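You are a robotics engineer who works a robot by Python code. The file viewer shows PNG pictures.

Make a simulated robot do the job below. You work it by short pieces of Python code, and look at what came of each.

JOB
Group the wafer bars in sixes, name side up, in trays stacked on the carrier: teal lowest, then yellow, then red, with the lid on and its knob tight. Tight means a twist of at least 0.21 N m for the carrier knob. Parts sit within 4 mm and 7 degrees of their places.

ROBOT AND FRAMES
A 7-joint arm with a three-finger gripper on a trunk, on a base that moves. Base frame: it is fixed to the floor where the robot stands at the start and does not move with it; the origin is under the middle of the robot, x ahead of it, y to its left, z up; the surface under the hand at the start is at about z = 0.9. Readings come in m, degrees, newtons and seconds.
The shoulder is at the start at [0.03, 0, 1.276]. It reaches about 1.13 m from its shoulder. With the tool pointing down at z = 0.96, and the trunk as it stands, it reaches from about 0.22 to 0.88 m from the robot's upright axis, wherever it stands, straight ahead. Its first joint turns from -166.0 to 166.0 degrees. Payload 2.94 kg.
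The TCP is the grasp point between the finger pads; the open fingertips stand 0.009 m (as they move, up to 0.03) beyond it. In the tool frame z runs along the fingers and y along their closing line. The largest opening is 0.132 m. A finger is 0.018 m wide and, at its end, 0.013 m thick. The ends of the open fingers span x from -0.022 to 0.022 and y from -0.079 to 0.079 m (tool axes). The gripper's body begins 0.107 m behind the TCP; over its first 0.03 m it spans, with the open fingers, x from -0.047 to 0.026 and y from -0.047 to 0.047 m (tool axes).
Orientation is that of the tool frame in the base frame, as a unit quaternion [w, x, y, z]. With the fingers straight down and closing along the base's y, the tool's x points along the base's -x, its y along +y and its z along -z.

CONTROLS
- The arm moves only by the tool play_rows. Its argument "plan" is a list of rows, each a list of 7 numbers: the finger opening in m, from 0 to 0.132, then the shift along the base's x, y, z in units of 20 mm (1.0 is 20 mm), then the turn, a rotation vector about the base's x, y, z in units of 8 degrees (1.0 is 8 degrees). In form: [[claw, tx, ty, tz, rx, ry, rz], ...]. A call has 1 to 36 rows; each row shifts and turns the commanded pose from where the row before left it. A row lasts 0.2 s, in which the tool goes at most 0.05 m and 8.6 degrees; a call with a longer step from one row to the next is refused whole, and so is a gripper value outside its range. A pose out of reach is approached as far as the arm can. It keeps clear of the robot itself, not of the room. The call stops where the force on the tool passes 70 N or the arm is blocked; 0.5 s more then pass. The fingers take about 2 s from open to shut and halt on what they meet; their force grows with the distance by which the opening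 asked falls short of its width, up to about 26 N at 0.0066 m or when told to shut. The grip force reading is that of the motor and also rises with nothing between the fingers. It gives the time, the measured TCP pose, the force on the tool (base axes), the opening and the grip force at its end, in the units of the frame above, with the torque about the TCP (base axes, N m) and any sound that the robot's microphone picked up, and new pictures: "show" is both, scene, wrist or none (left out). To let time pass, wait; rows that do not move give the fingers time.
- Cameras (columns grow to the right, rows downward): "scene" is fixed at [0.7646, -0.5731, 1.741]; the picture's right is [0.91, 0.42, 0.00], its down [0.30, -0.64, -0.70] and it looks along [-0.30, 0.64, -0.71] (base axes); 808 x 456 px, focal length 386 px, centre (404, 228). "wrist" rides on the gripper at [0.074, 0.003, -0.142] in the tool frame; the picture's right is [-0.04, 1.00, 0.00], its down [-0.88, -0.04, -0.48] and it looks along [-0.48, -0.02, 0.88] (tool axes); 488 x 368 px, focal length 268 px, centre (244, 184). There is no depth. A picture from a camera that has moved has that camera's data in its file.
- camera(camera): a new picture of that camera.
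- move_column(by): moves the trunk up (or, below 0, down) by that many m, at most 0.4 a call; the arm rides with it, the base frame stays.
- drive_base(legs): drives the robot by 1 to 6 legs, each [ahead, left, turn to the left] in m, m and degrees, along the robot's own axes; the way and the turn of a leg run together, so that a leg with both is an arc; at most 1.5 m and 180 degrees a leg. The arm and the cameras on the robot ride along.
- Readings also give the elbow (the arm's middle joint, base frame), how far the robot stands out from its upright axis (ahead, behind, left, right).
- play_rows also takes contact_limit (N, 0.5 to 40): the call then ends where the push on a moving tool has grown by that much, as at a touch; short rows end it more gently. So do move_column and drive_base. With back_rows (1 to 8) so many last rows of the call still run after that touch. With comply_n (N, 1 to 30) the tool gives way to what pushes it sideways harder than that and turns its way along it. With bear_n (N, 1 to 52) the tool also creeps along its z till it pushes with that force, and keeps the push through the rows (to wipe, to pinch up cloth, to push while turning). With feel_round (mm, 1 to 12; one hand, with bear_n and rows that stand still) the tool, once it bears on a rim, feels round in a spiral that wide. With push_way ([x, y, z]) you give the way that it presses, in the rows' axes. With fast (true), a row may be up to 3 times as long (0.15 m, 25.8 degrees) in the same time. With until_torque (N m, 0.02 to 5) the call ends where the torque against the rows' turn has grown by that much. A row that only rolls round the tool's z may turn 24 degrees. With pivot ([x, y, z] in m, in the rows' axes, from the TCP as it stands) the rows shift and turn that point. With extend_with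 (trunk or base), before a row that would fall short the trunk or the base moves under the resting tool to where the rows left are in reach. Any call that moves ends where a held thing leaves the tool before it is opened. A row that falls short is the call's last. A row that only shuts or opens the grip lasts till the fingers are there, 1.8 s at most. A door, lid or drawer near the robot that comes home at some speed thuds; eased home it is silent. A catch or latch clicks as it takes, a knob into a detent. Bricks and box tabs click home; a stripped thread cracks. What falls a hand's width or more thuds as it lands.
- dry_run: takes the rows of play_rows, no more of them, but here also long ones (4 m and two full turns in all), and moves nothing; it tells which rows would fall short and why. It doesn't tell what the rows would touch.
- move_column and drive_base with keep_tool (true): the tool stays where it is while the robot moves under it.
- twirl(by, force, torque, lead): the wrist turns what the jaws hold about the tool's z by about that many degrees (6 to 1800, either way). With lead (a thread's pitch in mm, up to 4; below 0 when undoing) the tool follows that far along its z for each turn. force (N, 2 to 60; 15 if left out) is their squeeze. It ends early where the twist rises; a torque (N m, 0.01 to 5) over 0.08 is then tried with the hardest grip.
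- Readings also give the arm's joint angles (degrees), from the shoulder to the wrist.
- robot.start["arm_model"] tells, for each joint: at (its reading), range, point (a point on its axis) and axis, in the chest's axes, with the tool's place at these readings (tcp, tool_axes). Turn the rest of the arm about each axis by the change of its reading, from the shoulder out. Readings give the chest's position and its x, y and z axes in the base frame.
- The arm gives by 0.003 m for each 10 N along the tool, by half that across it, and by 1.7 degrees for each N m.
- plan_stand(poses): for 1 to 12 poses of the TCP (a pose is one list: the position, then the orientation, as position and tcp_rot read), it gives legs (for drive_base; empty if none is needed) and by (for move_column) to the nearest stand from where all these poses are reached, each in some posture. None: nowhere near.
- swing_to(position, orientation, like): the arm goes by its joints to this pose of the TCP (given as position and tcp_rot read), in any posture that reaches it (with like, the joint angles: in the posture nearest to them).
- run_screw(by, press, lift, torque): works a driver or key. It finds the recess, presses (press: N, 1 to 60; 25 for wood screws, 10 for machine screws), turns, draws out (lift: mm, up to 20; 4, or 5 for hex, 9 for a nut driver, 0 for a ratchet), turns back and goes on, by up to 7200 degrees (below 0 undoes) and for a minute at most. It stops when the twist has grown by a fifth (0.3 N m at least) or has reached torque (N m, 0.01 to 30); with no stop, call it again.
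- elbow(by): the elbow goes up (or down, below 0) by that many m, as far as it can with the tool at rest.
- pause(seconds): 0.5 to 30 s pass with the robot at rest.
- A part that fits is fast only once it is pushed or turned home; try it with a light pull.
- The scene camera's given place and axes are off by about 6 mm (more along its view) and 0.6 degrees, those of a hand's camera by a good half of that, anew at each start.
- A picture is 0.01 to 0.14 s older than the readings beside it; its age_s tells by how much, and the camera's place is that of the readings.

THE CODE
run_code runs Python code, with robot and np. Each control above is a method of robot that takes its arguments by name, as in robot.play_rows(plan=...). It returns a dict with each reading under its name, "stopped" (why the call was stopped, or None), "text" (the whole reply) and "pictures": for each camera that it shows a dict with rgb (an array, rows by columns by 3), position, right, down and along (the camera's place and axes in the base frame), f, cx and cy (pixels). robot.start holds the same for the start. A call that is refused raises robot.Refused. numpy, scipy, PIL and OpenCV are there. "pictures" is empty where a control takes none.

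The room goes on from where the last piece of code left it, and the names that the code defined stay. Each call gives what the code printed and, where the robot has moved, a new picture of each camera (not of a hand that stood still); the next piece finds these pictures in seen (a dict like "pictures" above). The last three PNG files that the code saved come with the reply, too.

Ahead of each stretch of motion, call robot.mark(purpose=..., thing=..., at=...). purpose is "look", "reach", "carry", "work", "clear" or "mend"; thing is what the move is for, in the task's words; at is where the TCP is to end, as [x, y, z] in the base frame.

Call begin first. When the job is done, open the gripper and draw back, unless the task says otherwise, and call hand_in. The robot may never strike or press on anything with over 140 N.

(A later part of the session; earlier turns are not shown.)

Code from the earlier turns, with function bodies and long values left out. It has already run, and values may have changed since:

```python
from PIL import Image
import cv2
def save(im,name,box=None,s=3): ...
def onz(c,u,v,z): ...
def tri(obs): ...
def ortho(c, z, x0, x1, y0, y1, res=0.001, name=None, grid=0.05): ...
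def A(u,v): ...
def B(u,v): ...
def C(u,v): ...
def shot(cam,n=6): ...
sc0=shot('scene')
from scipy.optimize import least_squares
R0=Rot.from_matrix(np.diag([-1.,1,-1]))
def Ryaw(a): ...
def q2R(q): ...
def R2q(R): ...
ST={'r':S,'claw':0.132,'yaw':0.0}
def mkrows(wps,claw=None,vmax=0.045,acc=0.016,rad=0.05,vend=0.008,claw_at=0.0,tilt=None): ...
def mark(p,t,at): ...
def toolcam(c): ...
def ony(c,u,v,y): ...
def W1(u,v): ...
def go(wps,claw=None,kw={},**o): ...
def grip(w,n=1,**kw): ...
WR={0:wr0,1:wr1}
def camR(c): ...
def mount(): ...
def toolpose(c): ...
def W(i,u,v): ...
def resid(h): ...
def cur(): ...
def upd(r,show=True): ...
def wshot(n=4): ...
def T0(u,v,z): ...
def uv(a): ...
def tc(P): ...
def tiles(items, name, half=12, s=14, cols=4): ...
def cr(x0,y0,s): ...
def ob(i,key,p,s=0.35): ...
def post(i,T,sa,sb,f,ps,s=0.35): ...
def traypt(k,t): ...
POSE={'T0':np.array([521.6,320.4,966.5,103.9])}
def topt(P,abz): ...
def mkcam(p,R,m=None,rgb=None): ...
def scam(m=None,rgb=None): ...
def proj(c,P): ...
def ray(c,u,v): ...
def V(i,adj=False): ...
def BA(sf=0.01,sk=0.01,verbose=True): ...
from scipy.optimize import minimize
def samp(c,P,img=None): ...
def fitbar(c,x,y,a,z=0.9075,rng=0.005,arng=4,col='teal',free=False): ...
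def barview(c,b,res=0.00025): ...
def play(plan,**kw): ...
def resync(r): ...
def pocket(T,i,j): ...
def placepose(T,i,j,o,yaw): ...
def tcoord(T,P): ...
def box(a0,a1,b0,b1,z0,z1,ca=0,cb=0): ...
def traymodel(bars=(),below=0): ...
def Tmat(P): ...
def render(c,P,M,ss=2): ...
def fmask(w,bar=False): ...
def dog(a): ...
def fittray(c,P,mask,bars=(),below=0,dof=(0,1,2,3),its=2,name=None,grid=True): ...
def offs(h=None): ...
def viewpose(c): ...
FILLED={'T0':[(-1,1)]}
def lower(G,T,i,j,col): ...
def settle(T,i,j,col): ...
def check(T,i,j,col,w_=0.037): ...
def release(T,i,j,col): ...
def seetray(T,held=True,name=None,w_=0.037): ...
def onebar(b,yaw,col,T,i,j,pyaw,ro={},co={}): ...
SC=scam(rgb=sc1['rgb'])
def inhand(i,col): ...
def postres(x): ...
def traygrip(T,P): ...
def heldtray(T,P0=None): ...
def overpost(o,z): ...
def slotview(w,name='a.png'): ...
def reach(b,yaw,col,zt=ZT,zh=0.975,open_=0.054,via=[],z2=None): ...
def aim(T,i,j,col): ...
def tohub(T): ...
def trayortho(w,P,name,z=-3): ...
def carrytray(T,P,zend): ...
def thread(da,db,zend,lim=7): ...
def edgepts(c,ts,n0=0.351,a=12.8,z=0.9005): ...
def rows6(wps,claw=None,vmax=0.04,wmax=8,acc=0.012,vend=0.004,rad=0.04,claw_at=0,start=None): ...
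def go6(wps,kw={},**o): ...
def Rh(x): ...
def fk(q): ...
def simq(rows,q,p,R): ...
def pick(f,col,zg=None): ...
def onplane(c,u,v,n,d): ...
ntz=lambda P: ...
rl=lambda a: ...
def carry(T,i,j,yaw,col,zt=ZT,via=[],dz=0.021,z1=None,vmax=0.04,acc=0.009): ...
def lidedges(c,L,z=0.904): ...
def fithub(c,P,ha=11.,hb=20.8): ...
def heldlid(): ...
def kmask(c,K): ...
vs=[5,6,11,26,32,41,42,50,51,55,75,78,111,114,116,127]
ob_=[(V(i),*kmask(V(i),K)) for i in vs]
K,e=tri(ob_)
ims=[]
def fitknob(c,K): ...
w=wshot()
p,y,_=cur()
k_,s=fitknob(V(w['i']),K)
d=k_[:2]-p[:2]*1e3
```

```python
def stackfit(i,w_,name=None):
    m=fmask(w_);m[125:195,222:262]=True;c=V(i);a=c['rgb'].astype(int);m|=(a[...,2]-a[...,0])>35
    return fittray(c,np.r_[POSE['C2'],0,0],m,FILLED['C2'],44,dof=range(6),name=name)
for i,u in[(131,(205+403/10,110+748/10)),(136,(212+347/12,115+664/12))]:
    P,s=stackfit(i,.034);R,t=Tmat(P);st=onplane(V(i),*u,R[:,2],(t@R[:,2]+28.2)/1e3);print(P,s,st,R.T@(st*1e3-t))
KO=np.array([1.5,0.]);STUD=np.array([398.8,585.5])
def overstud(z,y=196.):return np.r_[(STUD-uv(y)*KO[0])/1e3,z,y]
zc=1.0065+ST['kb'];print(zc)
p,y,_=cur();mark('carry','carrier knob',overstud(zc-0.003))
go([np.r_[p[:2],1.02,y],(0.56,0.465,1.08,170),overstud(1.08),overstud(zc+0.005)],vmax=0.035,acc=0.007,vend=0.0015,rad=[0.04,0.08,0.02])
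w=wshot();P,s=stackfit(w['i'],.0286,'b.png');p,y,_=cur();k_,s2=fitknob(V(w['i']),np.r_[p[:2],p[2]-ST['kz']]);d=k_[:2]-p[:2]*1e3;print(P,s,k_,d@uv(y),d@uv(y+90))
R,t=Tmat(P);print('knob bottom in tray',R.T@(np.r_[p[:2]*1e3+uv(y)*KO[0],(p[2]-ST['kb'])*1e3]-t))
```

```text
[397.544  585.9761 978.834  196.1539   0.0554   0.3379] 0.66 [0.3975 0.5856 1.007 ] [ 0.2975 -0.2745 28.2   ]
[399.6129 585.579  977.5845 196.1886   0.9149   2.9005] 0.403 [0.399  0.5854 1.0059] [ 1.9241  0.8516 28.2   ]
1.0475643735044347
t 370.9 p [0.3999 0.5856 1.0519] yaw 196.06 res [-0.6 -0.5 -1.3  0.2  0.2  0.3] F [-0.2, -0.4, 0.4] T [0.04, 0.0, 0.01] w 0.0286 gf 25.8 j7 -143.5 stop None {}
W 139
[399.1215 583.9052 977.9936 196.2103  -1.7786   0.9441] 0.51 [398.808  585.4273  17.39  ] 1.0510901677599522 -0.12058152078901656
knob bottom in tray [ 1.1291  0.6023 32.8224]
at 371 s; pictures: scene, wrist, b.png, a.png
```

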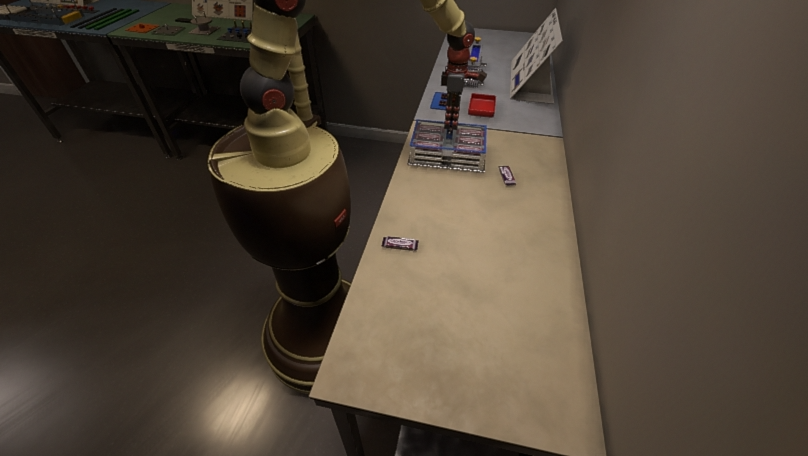

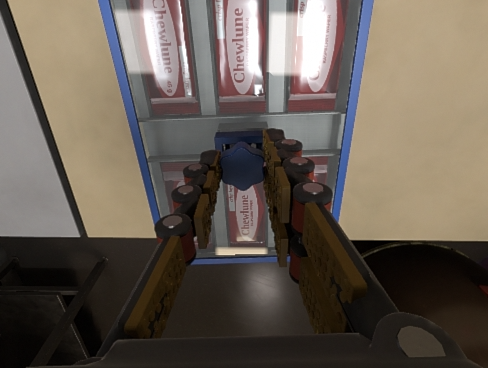

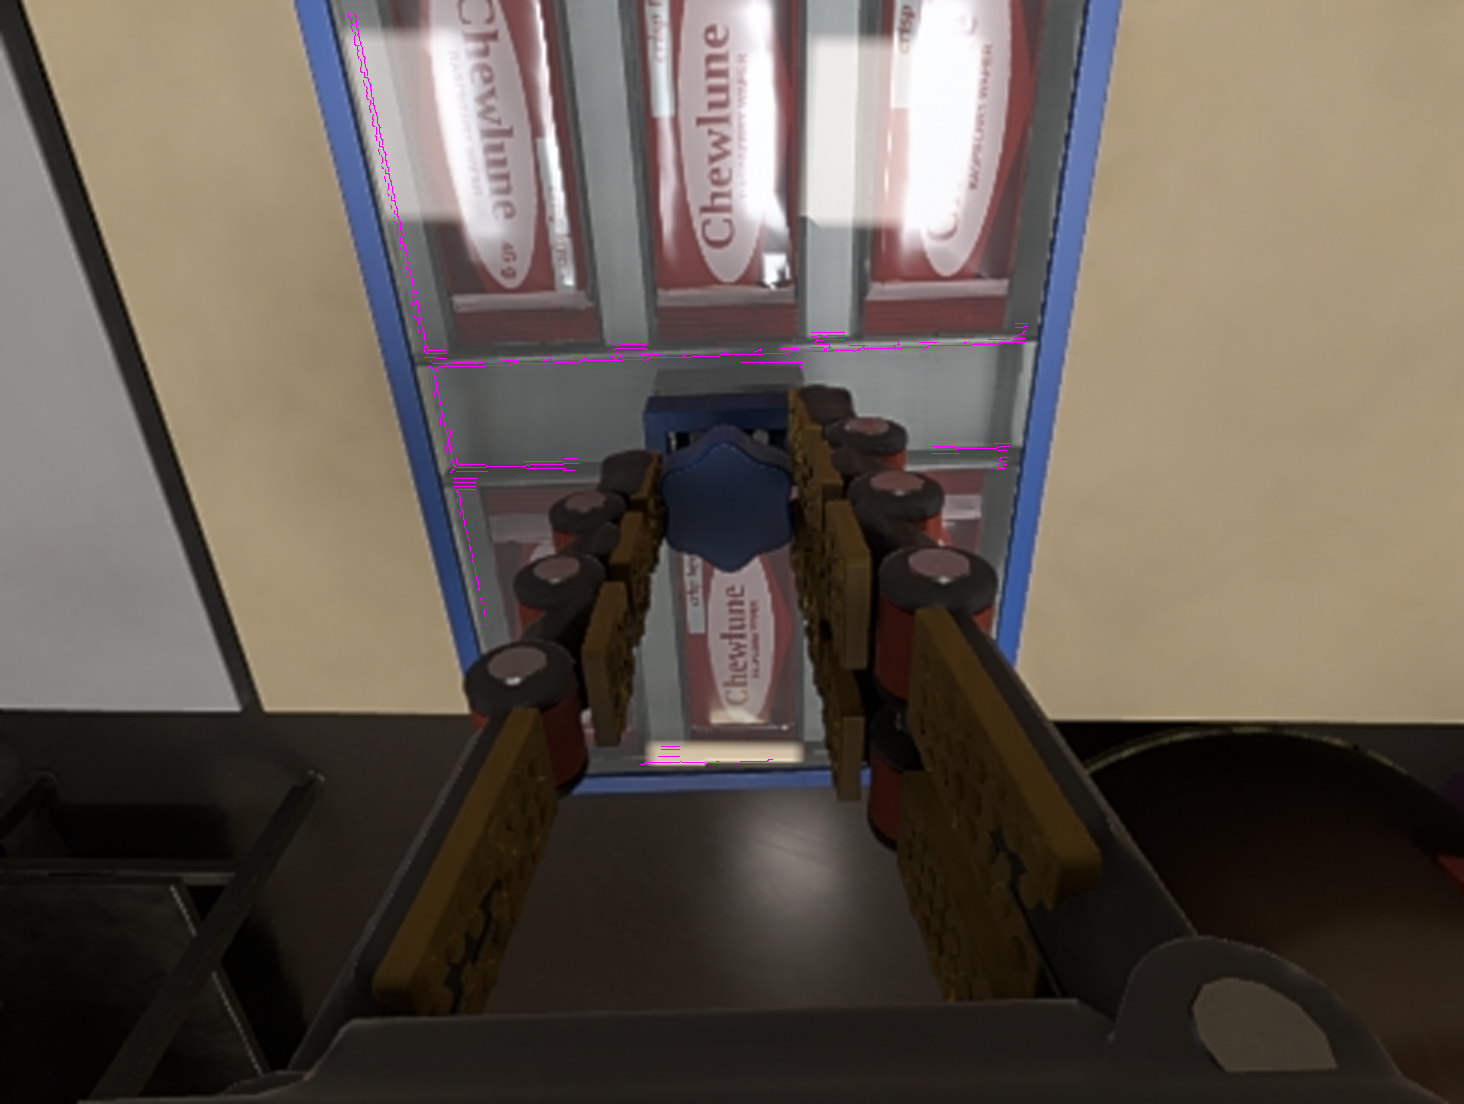

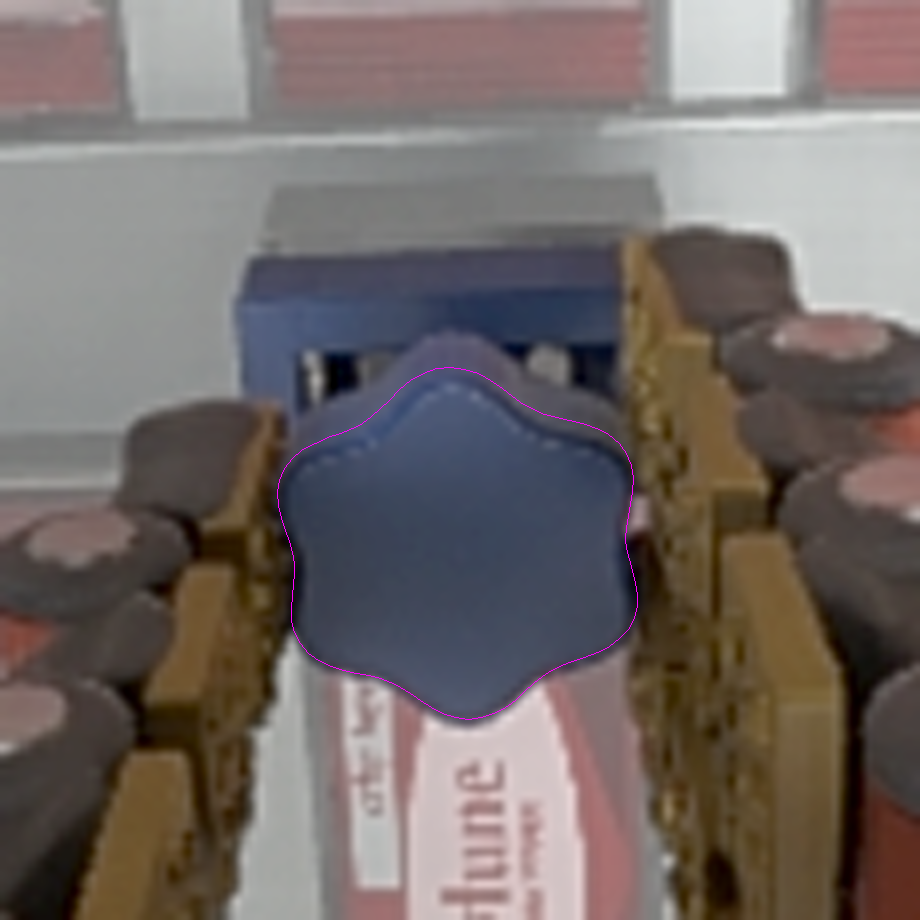

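```python
c=V(139);q=cr(185,100,8);kb=p[:2]*1e3+uv(y)*1.3
for u,a,b,z in[((235,303),11,20.8,.998),((295,353),5.2,15.3,.998),((612,343),5.2,-15.3,.998),((275,187),10.9,20.8,.9612),((654,173),10.9,-20.8,.9612)]:
    ctr=onz(c,*q(*u),z)[:2]*1e3-uv(16.1)*a-uv(106.1)*b;print(ctr,(ctr-kb)@uv(16),(ctr-kb)@uv(106))
e=lidedges(c,np.r_[kb,0,16.1],0.986);print([(int(ax),int(sg),round(float(e[m,3].mean()),1)) for ax in(0,1) for sg in(-1,1) for m in[(e[:,0]==ax)&(e[:,1]==sg)] if m.sum()>3])
e=lidedges(V(136),np.r_[398.3,585.0,0,16.1],0.986);print([(int(ax),int(sg),round(float(e[m,3].mean()),1)) for ax in(0,1) for sg in(-1,1) for m in[(e[:,0]==ax)&(e[:,1]==sg)] if m.sum()>3])
c=V(136);print(fithub(c,np.array([398.5,585,998,16.1])),onz(c,212+347/12,115+664/12,1.0065),onz(c,212+349/12,115+574/12,0.9968))
```

```text
[397.991  585.0381] -0.6438318772953591 -0.028151730393189744
[398.4562 585.4264] -0.08961963569217697 0.2168789278501058
[397.9569 585.4922] -0.5514360982550324 0.4177705747709215
[399.1698 584.0939] 0.2290175050795304 -1.2606951728669862
[398.7517 584.0137] -0.19496004180740148 -1.2225002418031654
[(0, -1, 0.2), (1, -1, 0.8), (1, 1, -0.0)]
[(0, -1, 0.5), (0, 1, -1.8), (1, -1, 1.0)]
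(array([398.7085, 584.6555]), np.float64(-0.3273773193359375)) [0.399  0.585  1.0065] [0.3992 0.5841 0.9968]
at 371 s; pictures: none, as the robot has not moved
```

```python
r=upd(play([[0.0,0,0,-0.06,0,0,0]]*12,contact_limit=4));print('knob bottom',cur()[0][2]-ST['kb'])
def kview(name='a.png'):
    w=wshot();save(np.clip(255*(w['rgb'][100:215,185:300]/190.)**.7,0,255),name,None,8);return w
w=kview()
```

```text
t 373.2 p [0.4002 0.5857 1.0424] yaw 196.09 res [0.5 0.2 0.  0.2 0.2 0.2] F [-3.6, 0.7, 0.9] T [0.0, 0.02, 0.02] w 0.0286 gf 26.0 j7 -143.7 stop stopped in row 9: the force on the tool changed by as much as was asked; the commanded pose now lies on the row's line, as far along as the tool got {}
knob bottom 1.0013653655460972
W 140
at 373 s; pictures: scene, wrist, a.png
```

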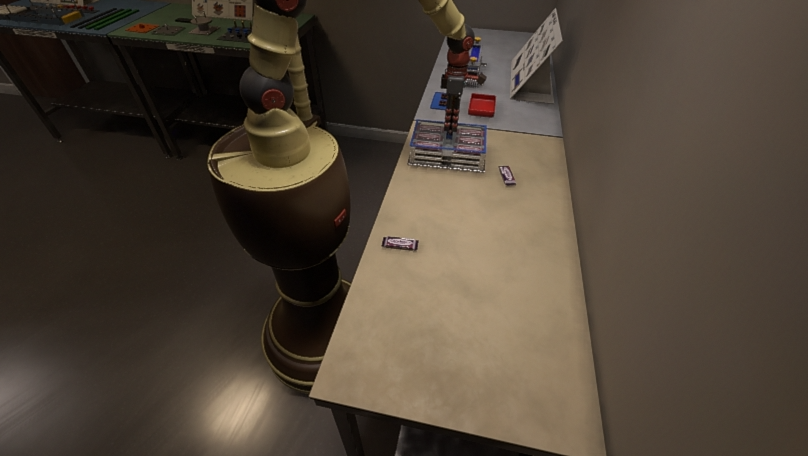

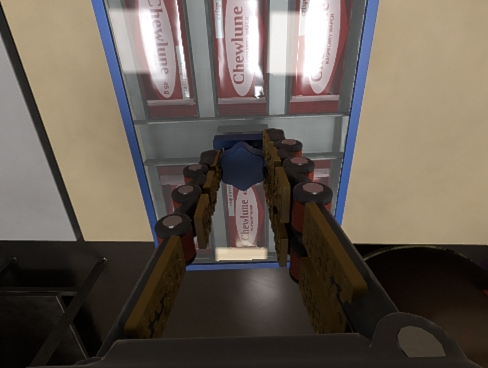

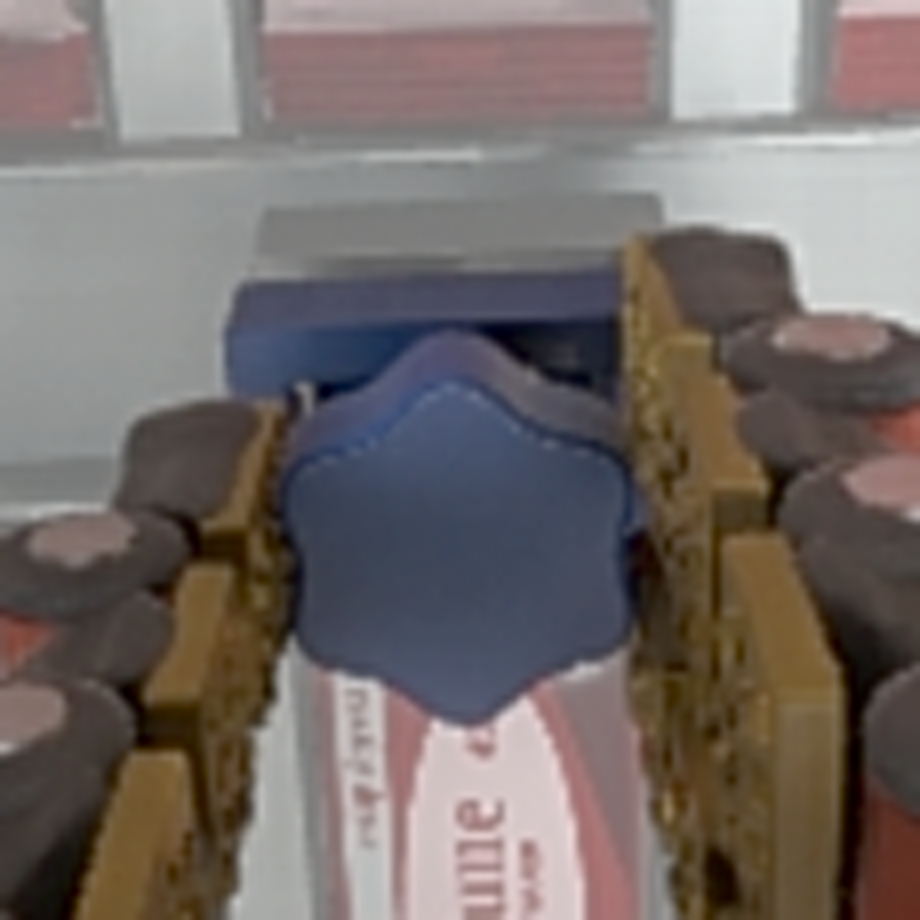

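```python
p,y,_=cur();mark('work','carrier knob',[p[0],p[1],0.998+ST['kb']])
ST['claw']=0.0255
rows=[[0.0255,0,0,0,0,0,-300/36/8] for i in range(36)];rows[0][1]=-0.025
r=play(rows,bear_n=4,until_torque=0.14,pivot=[float(x) for x in np.r_[uv(y)*0.001,0]])
ST['yaw']=53-r['joint angles'][6];upd(r);print(r['text']);print('knob bottom',cur()[0][2]-ST['kb']);w=kview()
```

```text
t 380.9 p [0.3998 0.5864 1.0408] yaw -103.66 res [0. 0. 0. 0. 0. 0.] F [-2.4, -0.1, 3.1] T [-0.02, 0.13, 0.03] w 0.0291 gf 10.8 j7 156.3 stop None {}
time: 380.9
position: [0.3991, 0.5864, 1.0405]
tcp_rot: [-0.003, 0.786, 0.619, -0.003]
ft_force: [-2.4, -0.1, 3.1]
torque: [-0.02, 0.13, 0.03]
grip_width: 0.0291
grip_force: 10.8
joint angles: [-53.2, 20.2, 30.5, 88.6, 0.6, 40.6, 156.3]
elbow: [0.218, 0.3404, 1.5984]
joints allow a turn about the tool's z of: [10.0, -330.0]
trunk travel left (down, up): [-0.343, 0.197]
robot x, y, heading: [0.0203, 0.1214, -0.0]
stands out: [0.444, 0.285, 0.563, 0.27]
chest position: [0.025, 0.1247, 1.2787]
chest axes: [[1.0, -0.0015, -0.0026], [0.0015, 1.0, -0.0043], [0.0026, 0.0043, 1.0]]
knob bottom 0.999737850577086
W 141
at 381 s; pictures: scene, wrist, a.png
```

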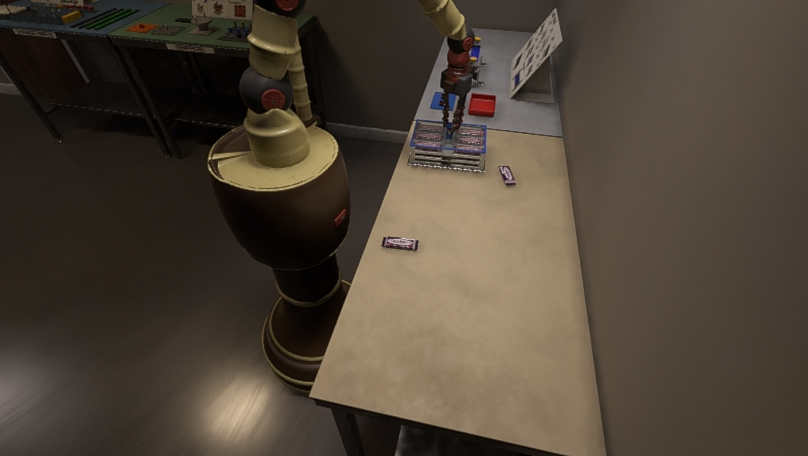

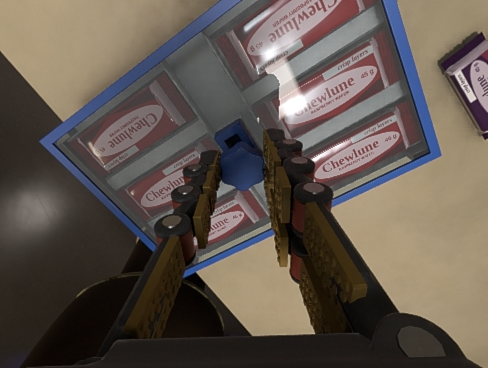

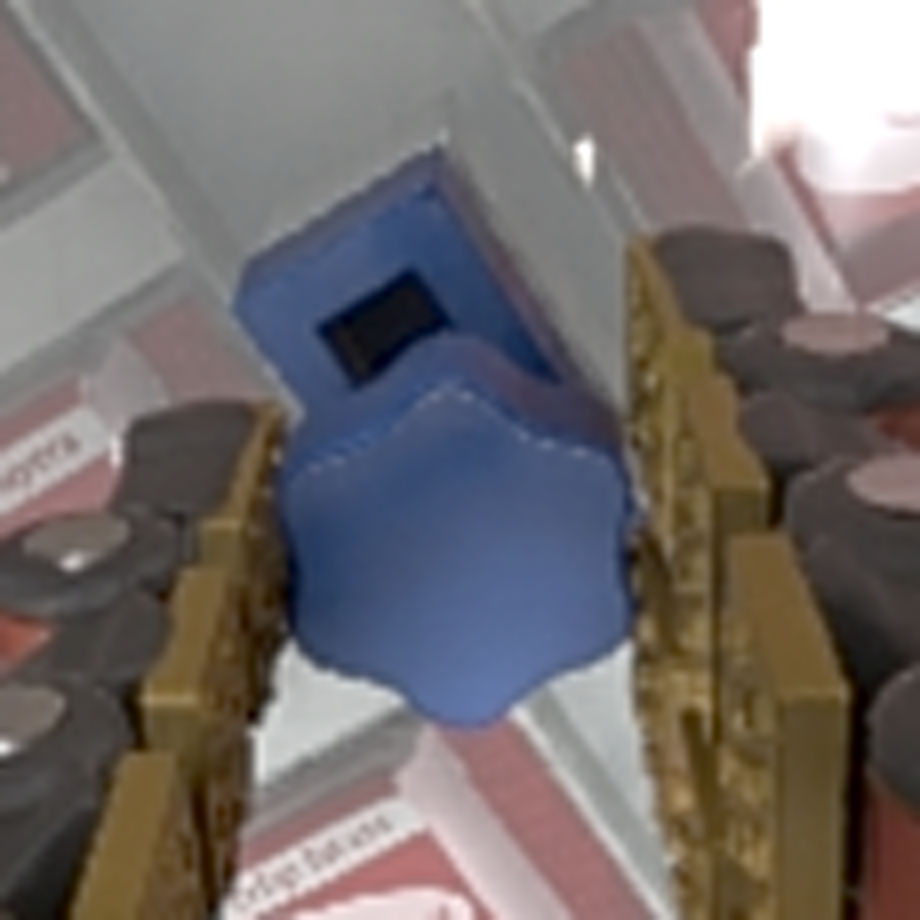

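```python
p,y,R=cur();d=uv(y)*0.0013+np.array([-0.0003,0]);az=-R.apply([0,0,1]);ST['claw']=0.039
rows=[[0.039,0,0,0,0,0,0],[0.039,d[0]/.02,d[1]/.02,0.02,0,0,0]]+[[0.039,0,0,0,0,0,240/11/8]]*11
try:
    r=play([[float(u) for u in x] for x in rows]);ST['yaw']=53-r['joint angles'][6];upd(r)
    w=wshot();p,y,_=cur();k_,s2=fitknob(V(w['i']),np.r_[p[:2],0.9998+0.0229]);d=k_[:2]-p[:2]*1e3;print(k_,d@uv(y),d@uv(y+90))
except robot.Refused as e:print(e)
```

```text
t 385.3 p [0.3998 0.585  1.0402] yaw 136.32 res [ 0.3 -0.1 -0.7  0.   0.1 -0. ] F [-0.2, -1.1, 0.2] T [0.03, 0.0, 0.01] w 0.0382 gf 0.1 j7 -83.3 stop None {}
W 142
[398.3119 586.0396  17.6417] 1.7623276861751842 0.24473987580195403
at 385 s; pictures: scene, wrist, a.png
```

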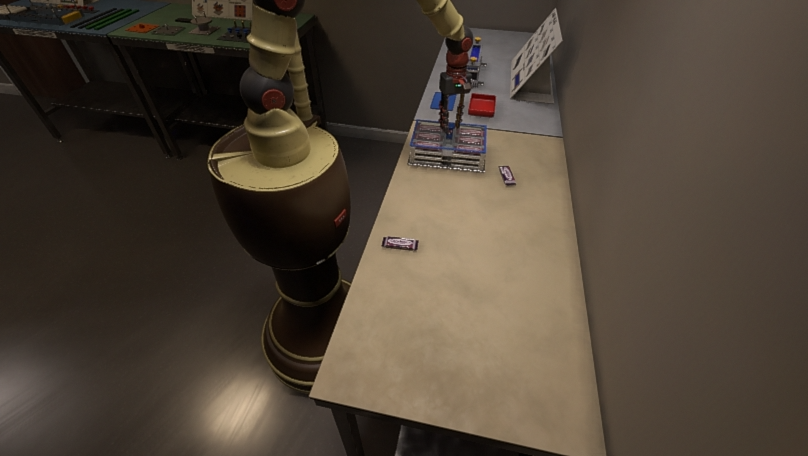

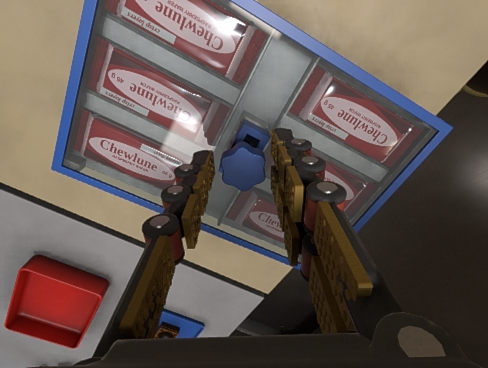

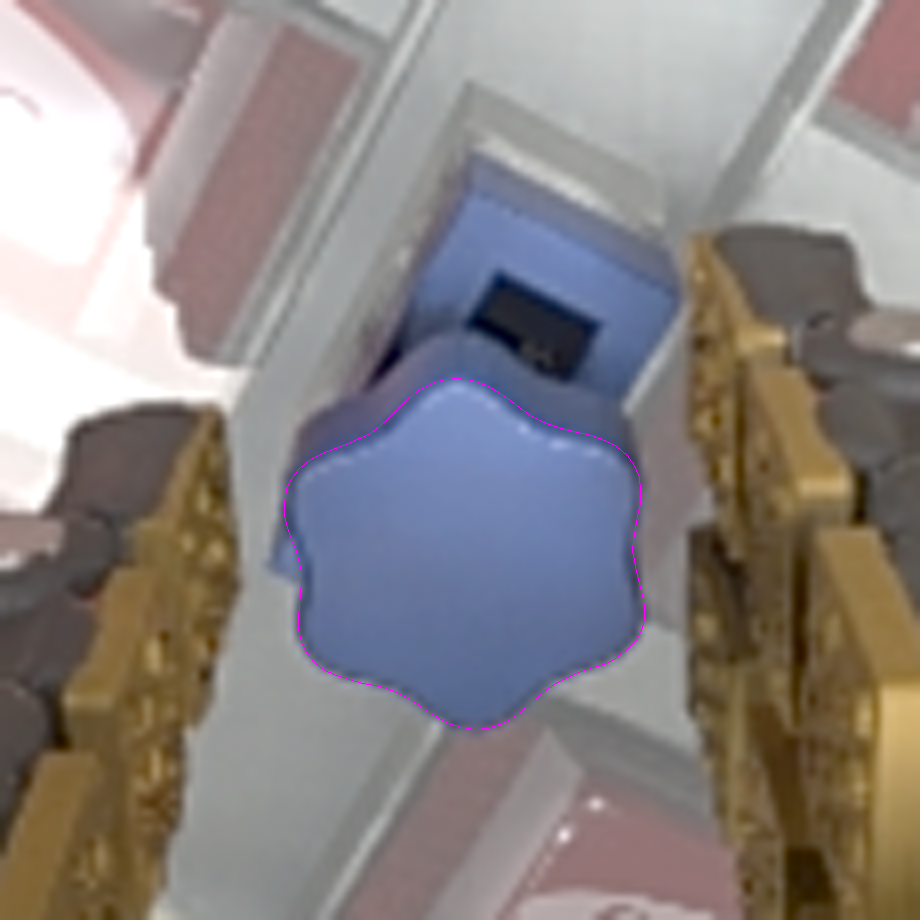

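```python
play([[0.033,-0.03,0.02,0,0,0,0]])
r=robot.twirl(by=720,force=15,torque=0.3,lead=1.5);print(r['text']);resync(r);ST['yaw']=53-r['joint angles'][6];ST['claw']=r['grip_width'];upd(r);w=kview()
```

```text
time: 414.1
position: [0.3983, 0.5857, 1.0357]
tcp_rot: [0.004, 0.374, 0.927, 0.0]
ft_force: [-0.1, -0.1, -0.6]
mean force: [1.71, 0.53, -0.7]
torque: [0.0, 0.02, 0.0]
grip_width: 0.0434
grip_force: 0.0
joint angles: [-53.6, 19.1, 32.9, 87.7, -0.6, 40.0, 97.9]
elbow: [0.2166, 0.3426, 1.5955]
trunk travel left (down, up): [-0.343, 0.197]
robot x, y, heading: [0.0203, 0.1214, -0.0]
stands out: [0.439, 0.285, 0.544, 0.27]
chest position: [0.026, 0.1261, 1.2785]
chest axes: [[1.0, -0.0014, -0.0031], [0.0014, 1.0, -0.0045], [0.0031, 0.0045, 1.0]]
fingers rolled: 720.0
strokes: 5
t 414.1 p [0.3991 0.5858 1.0357] yaw -43.95 res [0. 0. 0. 0. 0. 0.] F [1.71, 0.53, -0.7] T [0.0, 0.02, 0.0] w 0.0434 gf 0.0 j7 97.9 stop None {'fingers rolled': 720.0, 'strokes': 5}
W 143
at 414 s; pictures: scene, wrist, a.png
```

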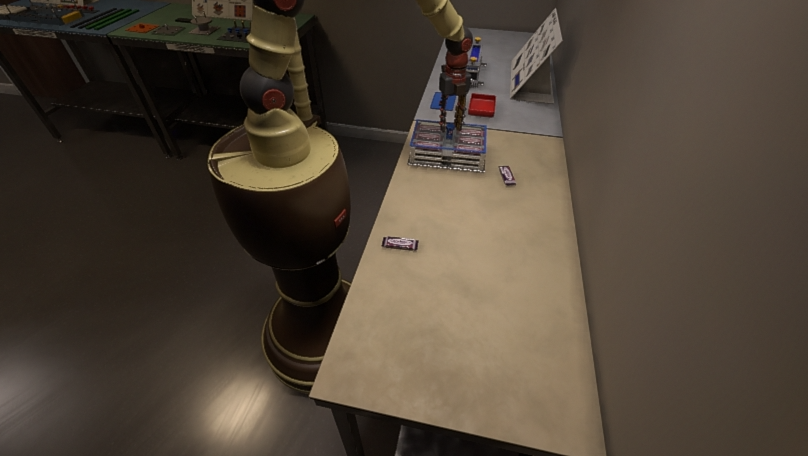

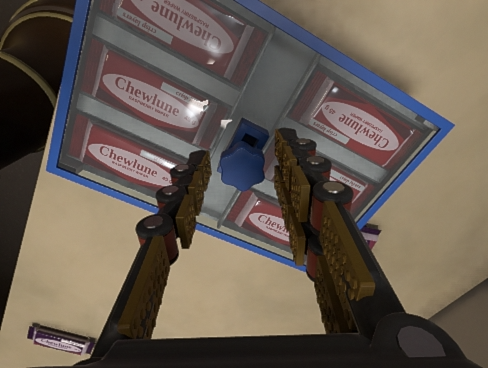

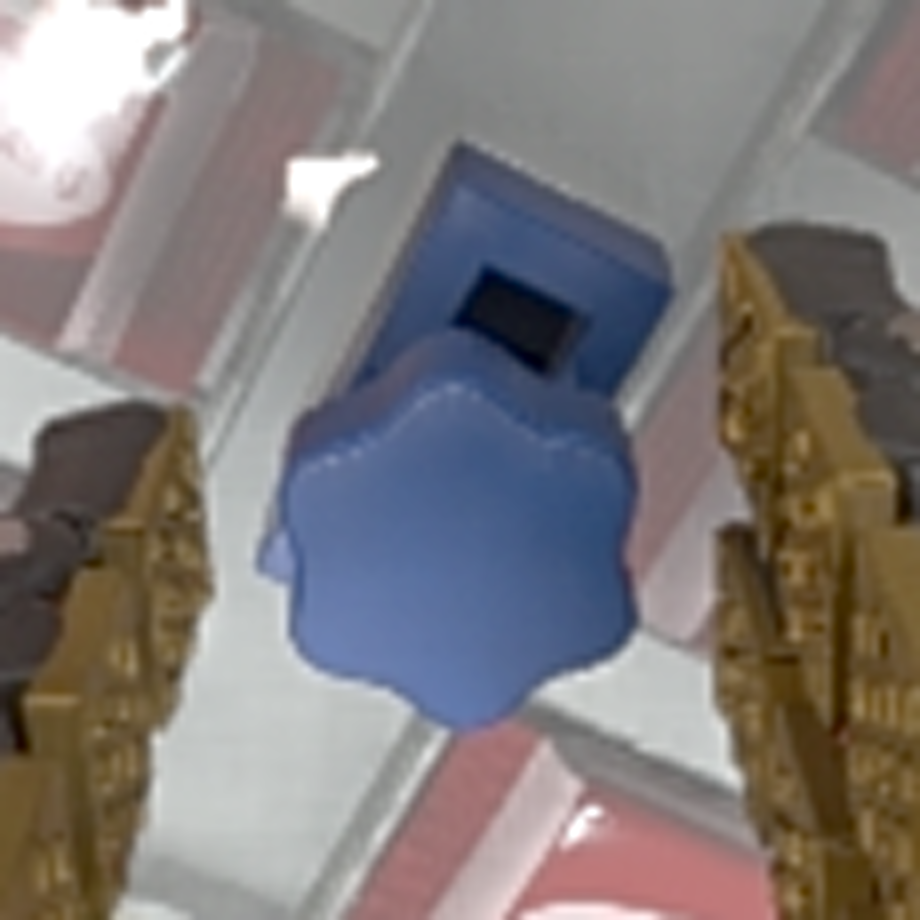

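```python
def knobpts(i):
    c=V(i);p,R=viewpose(WR[i]);M=(R*R0.inv()).as_matrix();y=np.degrees(np.arctan2(M[1,0],M[0,0]));K_=np.r_[p[:2]+uv(y)*0.0013,p[2]-0.019]
    im=c['rgb'].astype(np.float32);f=((im[...,2]-im[...,0])/(im[...,2]+im[...,0]+10))[...,None]
    th=y+np.arange(-88,89,3.);rr=np.arange(11,20,.1);v=samp(c,K_+np.concatenate([rr[None,:,None]*np.stack(uv(th),-1)[:,None,:]/1e3,np.zeros((len(th),len(rr),1))],-1),f)[...,0]
    from scipy.ndimage import gaussian_filter1d
    r_=rr[gaussian_filter1d(v,5,axis=1,order=1).argmin(1)];t_=np.radians(th-y)
    A=np.c_[np.ones_like(t_),np.cos(t_),np.sin(t_),np.cos(6*t_),np.sin(6*t_)];x=least_squares(lambda x:A@x-r_,[15,0,0,1,0],loss='soft_l1',f_scale=.15).x
    return x
def lidfit(i):
    c=V(i);L=np.array([398.8,585.3,0,16.1]);e=lidedges(c,L,0.986);P_=np.array([topt([L[0],L[1],986,L[3]],((sg*127+u,t,0) if ax==0 else (t,sg*85+u,0))) for ax,sg,t,u in e]);q=proj(c,P_)
    ok=~cv2.dilate(fmask(WR[i]['r']['grip_width']).astype(np.uint8),np.ones((21,21)))[q[:,1].astype(int),q[:,0].astype(int)].astype(bool);e=e[ok];q=q[ok]
    def F(x):
        R,t=Tmat(x);Q=np.array([R.T@(onplane(c,u,v,R[:,2],t@R[:,2]/1e3)*1e3-t) for u,v in q]);return np.r_[np.where(e[:,0]==0,Q[:,0]-e[:,1]*126,Q[:,1]-e[:,1]*84),x[4:]]
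    return least_squares(F,[398.8,585.3,986,16.1,0,0],loss='soft_l1',f_scale=.4).x
for i in(136,138,139,140,141,142,143):
    z=viewpose(WR[i])[0][2]*1e3;print(i,round(z,1),knobpts(i).round(2) if i!=136 else '',end=' ')
    if i!=138:x=lidfit(i);print(x.round(2),'tcp above frame',round(z-x[2],1))
    else:print()
```

```text
136 1018.2  [398.45 585.45 985.81  16.19  -0.25   0.53] tcp above frame 32.4
138 941.2 [14.68  0.78 -0.2   1.19  0.05] 
139 1051.9 [15.39 -0.34  0.04  1.31 -0.14] [398.71 584.99 987.39  15.86  -0.02  -0.24] tcp above frame 64.5
140 1042.4 [15.23 -0.12 -0.    1.28 -0.1 ] [399.03 585.41 986.38  15.91  -0.02  -0.29] tcp above frame 56.1
141 1040.1 [14.93  0.91 -0.37  1.19 -0.23] [399.21 585.86 985.63  15.77   0.13  -0.16] tcp above frame 54.5
142 1040.2 [14.62  1.55  0.16  1.1   0.15] [398.47 585.31 986.56  16.11  -0.25   0.03] tcp above frame 53.6
143 1035.7 [14.28  1.98 -0.31  1.26 -0.02] [398.75 586.1  985.59  16.18   0.3   -0.09] tcp above frame 50.1
at 414 s; pictures: none, as the robot has not moved
```

```python
r=robot.twirl(by=360,force=15,torque=0.3,lead=1.5);print(r['text']);resync(r);ST['yaw']=53-r['joint angles'][6];ST['claw']=r['grip_width'];upd(r);w=kview()
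i=w['i'];z=viewpose(WR[i])[0][2]*1e3;x=lidfit(i);print(knobpts(i).round(2),x.round(2),z-x[2])
```

```text
time: 432.0
position: [0.3979, 0.586, 1.0339]
tcp_rot: [0.0, 0.373, 0.928, -0.009]
ft_force: [0.4, 0.5, 0.2]
mean force: [0.57, 0.73, -0.62]
torque: [-0.03, 0.0, 0.0]
grip_width: 0.0442
grip_force: 0.0
joint angles: [-53.6, 19.5, 33.2, 86.6, -0.4, 41.3, 97.7]
elbow: [0.2167, 0.3403, 1.594]
trunk travel left (down, up): [-0.343, 0.197]
robot x, y, heading: [0.0203, 0.1213, -0.0]
stands out: [0.442, 0.285, 0.547, 0.27]
chest position: [0.0262, 0.1264, 1.2785]
chest axes: [[1.0, -0.0016, -0.0033], [0.0015, 1.0, -0.0047], [0.0033, 0.0047, 1.0]]
fingers rolled: 360.0
strokes: 3
t 432.0 p [0.3986 0.5865 1.034 ] yaw -43.87 res [0. 0. 0. 0. 0. 0.] F [0.57, 0.73, -0.62] T [-0.03, 0.0, 0.0] w 0.0442 gf 0.0 j7 97.7 stop None {'fingers rolled': 360.0, 'strokes': 3}
W 144
[14.3   2.15 -0.39  1.22 -0.09] [398.18 586.6  985.27  16.26   0.23  -0.02] 48.71017265053433
at 432 s; pictures: scene, wrist, a.png
```

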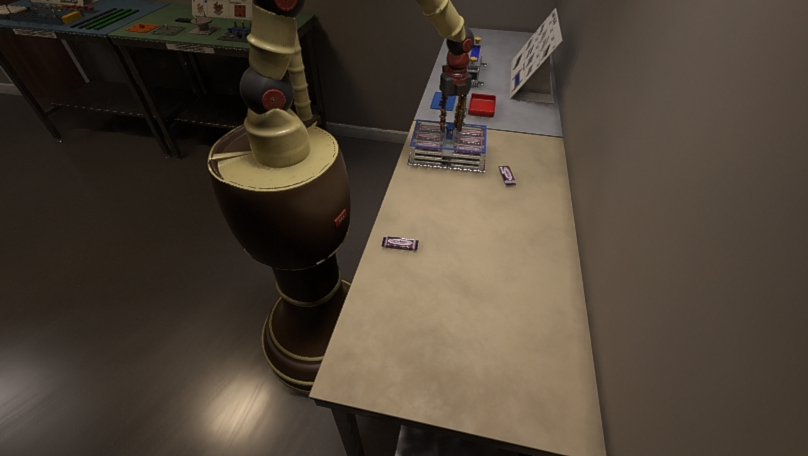

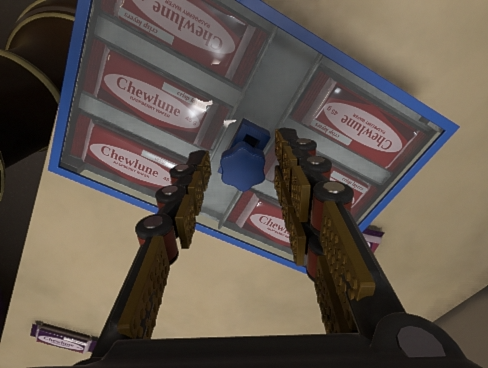

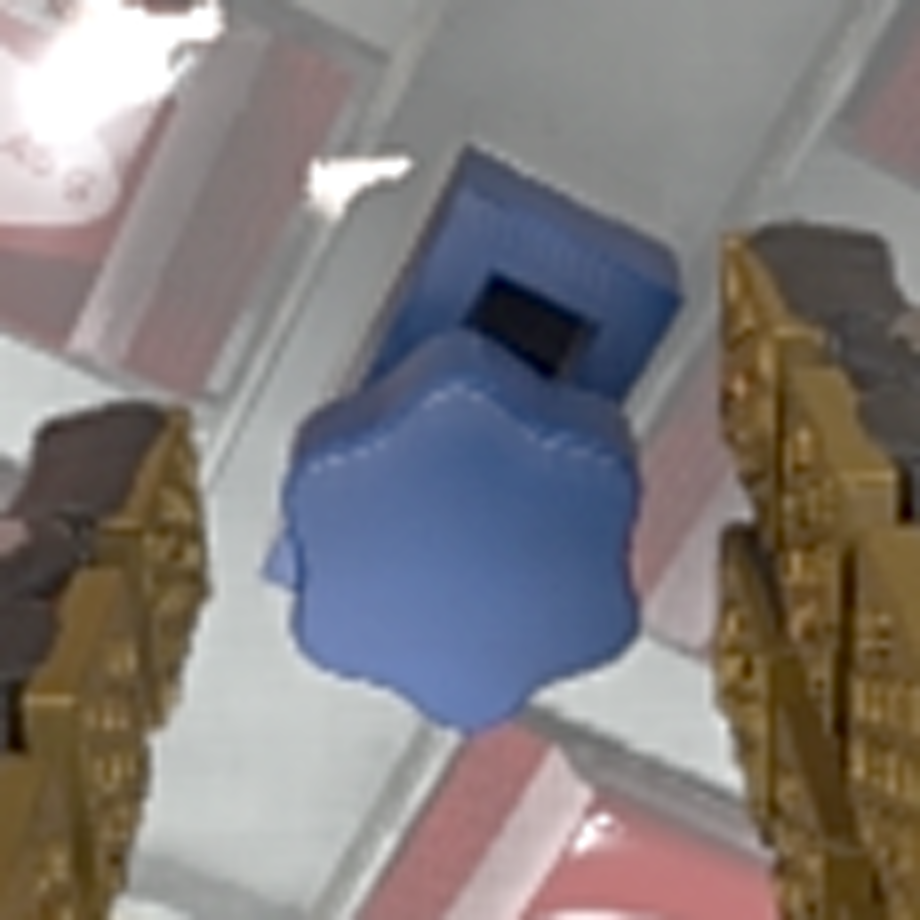

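```python
r=robot.twirl(by=540,force=15,torque=0.3,lead=1.25);print(r['text']);resync(r);ST['yaw']=53-r['joint angles'][6];ST['claw']=r['grip_width'];upd(r);w=kview()
i=w['i'];z=viewpose(WR[i])[0][2]*1e3;x=lidfit(i);print(knobpts(i).round(2),x.round(2),z-x[2])
```

```text
time: 446.8
position: [0.3981, 0.5861, 1.0334]
tcp_rot: [0.007, 0.773, -0.634, 0.003]
ft_force: [0.2, 0.1, -0.1]
mean force: [0.27, 1.1, -0.41]
torque: [0.0, 0.01, 0.02]
grip_width: 0.0442
grip_force: 0.1
joint angles: [-53.6, 19.6, 33.1, 86.6, -0.5, 41.2, -47.3]
elbow: [0.2188, 0.3435, 1.5943]
trunk travel left (down, up): [-0.343, 0.197]
robot x, y, heading: [0.0203, 0.1213, -0.0]
stands out: [0.442, 0.285, 0.539, 0.27]
chest position: [0.0262, 0.1263, 1.2785]
chest axes: [[1.0, -0.0015, -0.0033], [0.0015, 1.0, -0.0047], [0.0033, 0.0047, 1.0]]
fingers rolled: 77.0
strokes: 3
stopped: the twist at the wrist rose to the torque asked for
t 446.8 p [0.3981 0.5865 1.0347] yaw 101.19 res [0. 0. 0. 0. 0. 0.] F [0.27, 1.1, -0.41] T [0.0, 0.01, 0.02] w 0.0442 gf 0.1 j7 -47.3 stop the twist at the wrist rose to the torque asked for {'fingers rolled': 77.0, 'strokes': 3}
W 145
[14.79  0.76 -0.41  1.16 -0.17] [397.86 586.11 986.47  16.14  -0.21   0.2 ] 48.22738252677698
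at 447 s; pictures: scene, wrist, a.png
```

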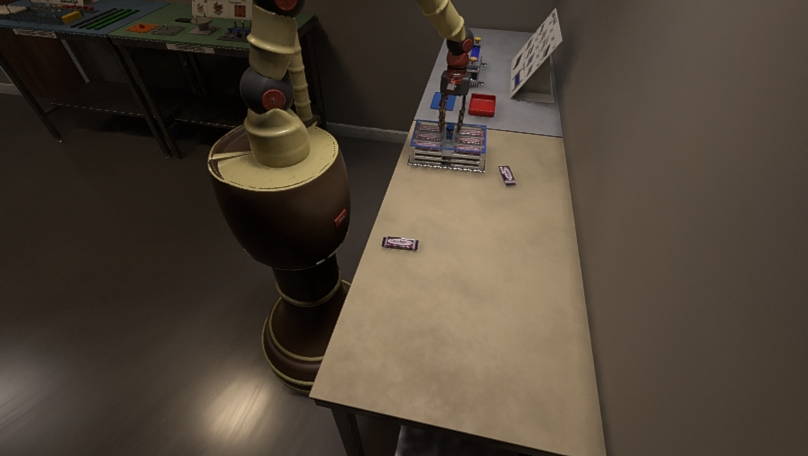

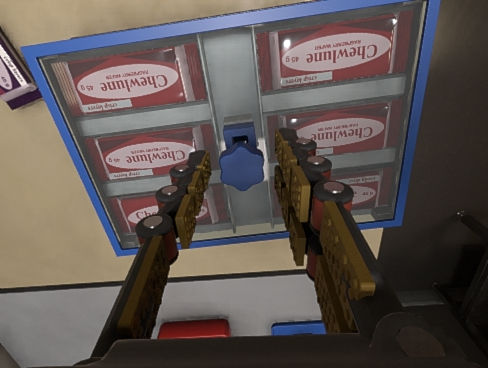

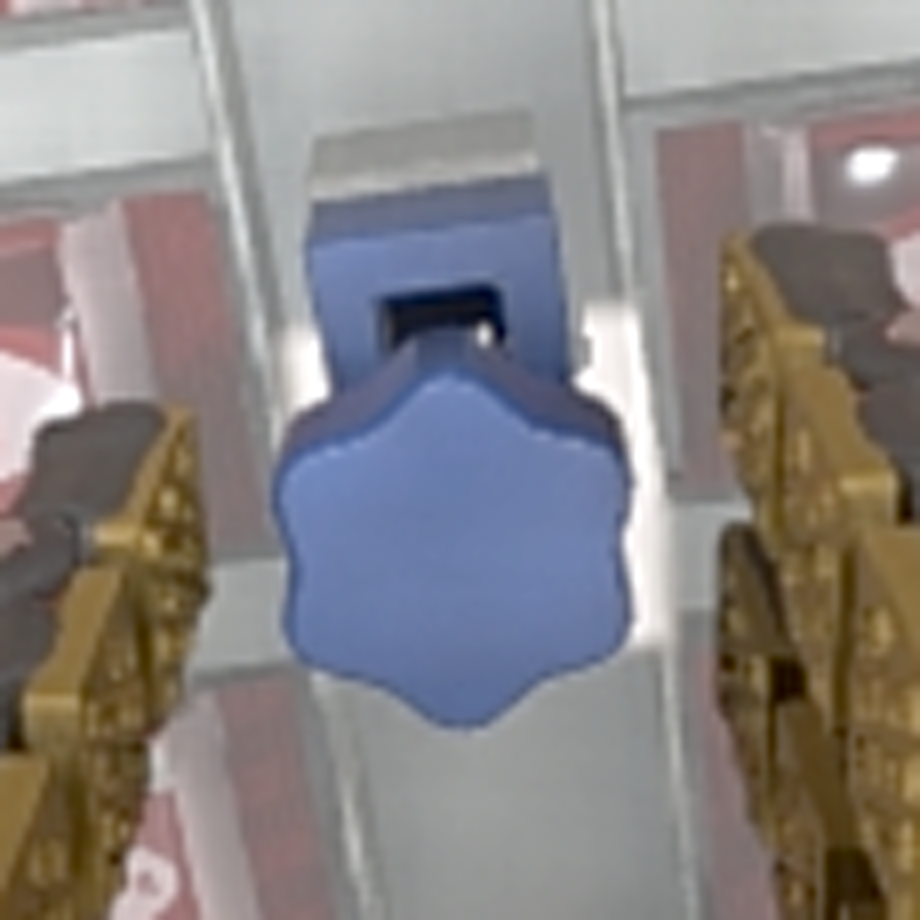

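```python
p,y,_=cur();G=np.r_[p[:2]-0.07*uv(106),1.19,y];mark('clear','carrier knob',G)
go([np.r_[p[:2],1.11,y],G],claw=0.09,claw_at=0.15)
w=wshot();save(w,'a.png');sc=shot('scene',3);save(sc,'b.png',(390,105,530,195),9)
for g in[(0.434,0.105,17),(0.635,0.553,118)]:
    a=proj(SC,[g[0],g[1],.9075]).astype(int);sl=np.s_[a[1]-14:a[1]+14,a[0]-22:a[0]+22]
    print(cv2.phaseCorrelate(sc0['rgb'][sl].mean(2),sc['rgb'][sl].mean(2)))
```

```text
t 448.5 p [0.4167 0.5195 1.1908] yaw 101.10 res [-0.4  0.2  0.5  0.  -0.  -0.1] F [-0.2, 0.5, 0.4] T [0.0, 0.01, 0.0] w 0.09 gf 0.1 j7 -53.4 stop None {}
W 146
((0.4497289084838414, -0.10303193675142808), 0.8824743619824919)
((0.5393729271066228, 0.07982073924895694), 0.9372817278255233)
at 449 s; pictures: scene, wrist, a.png, b.png
```

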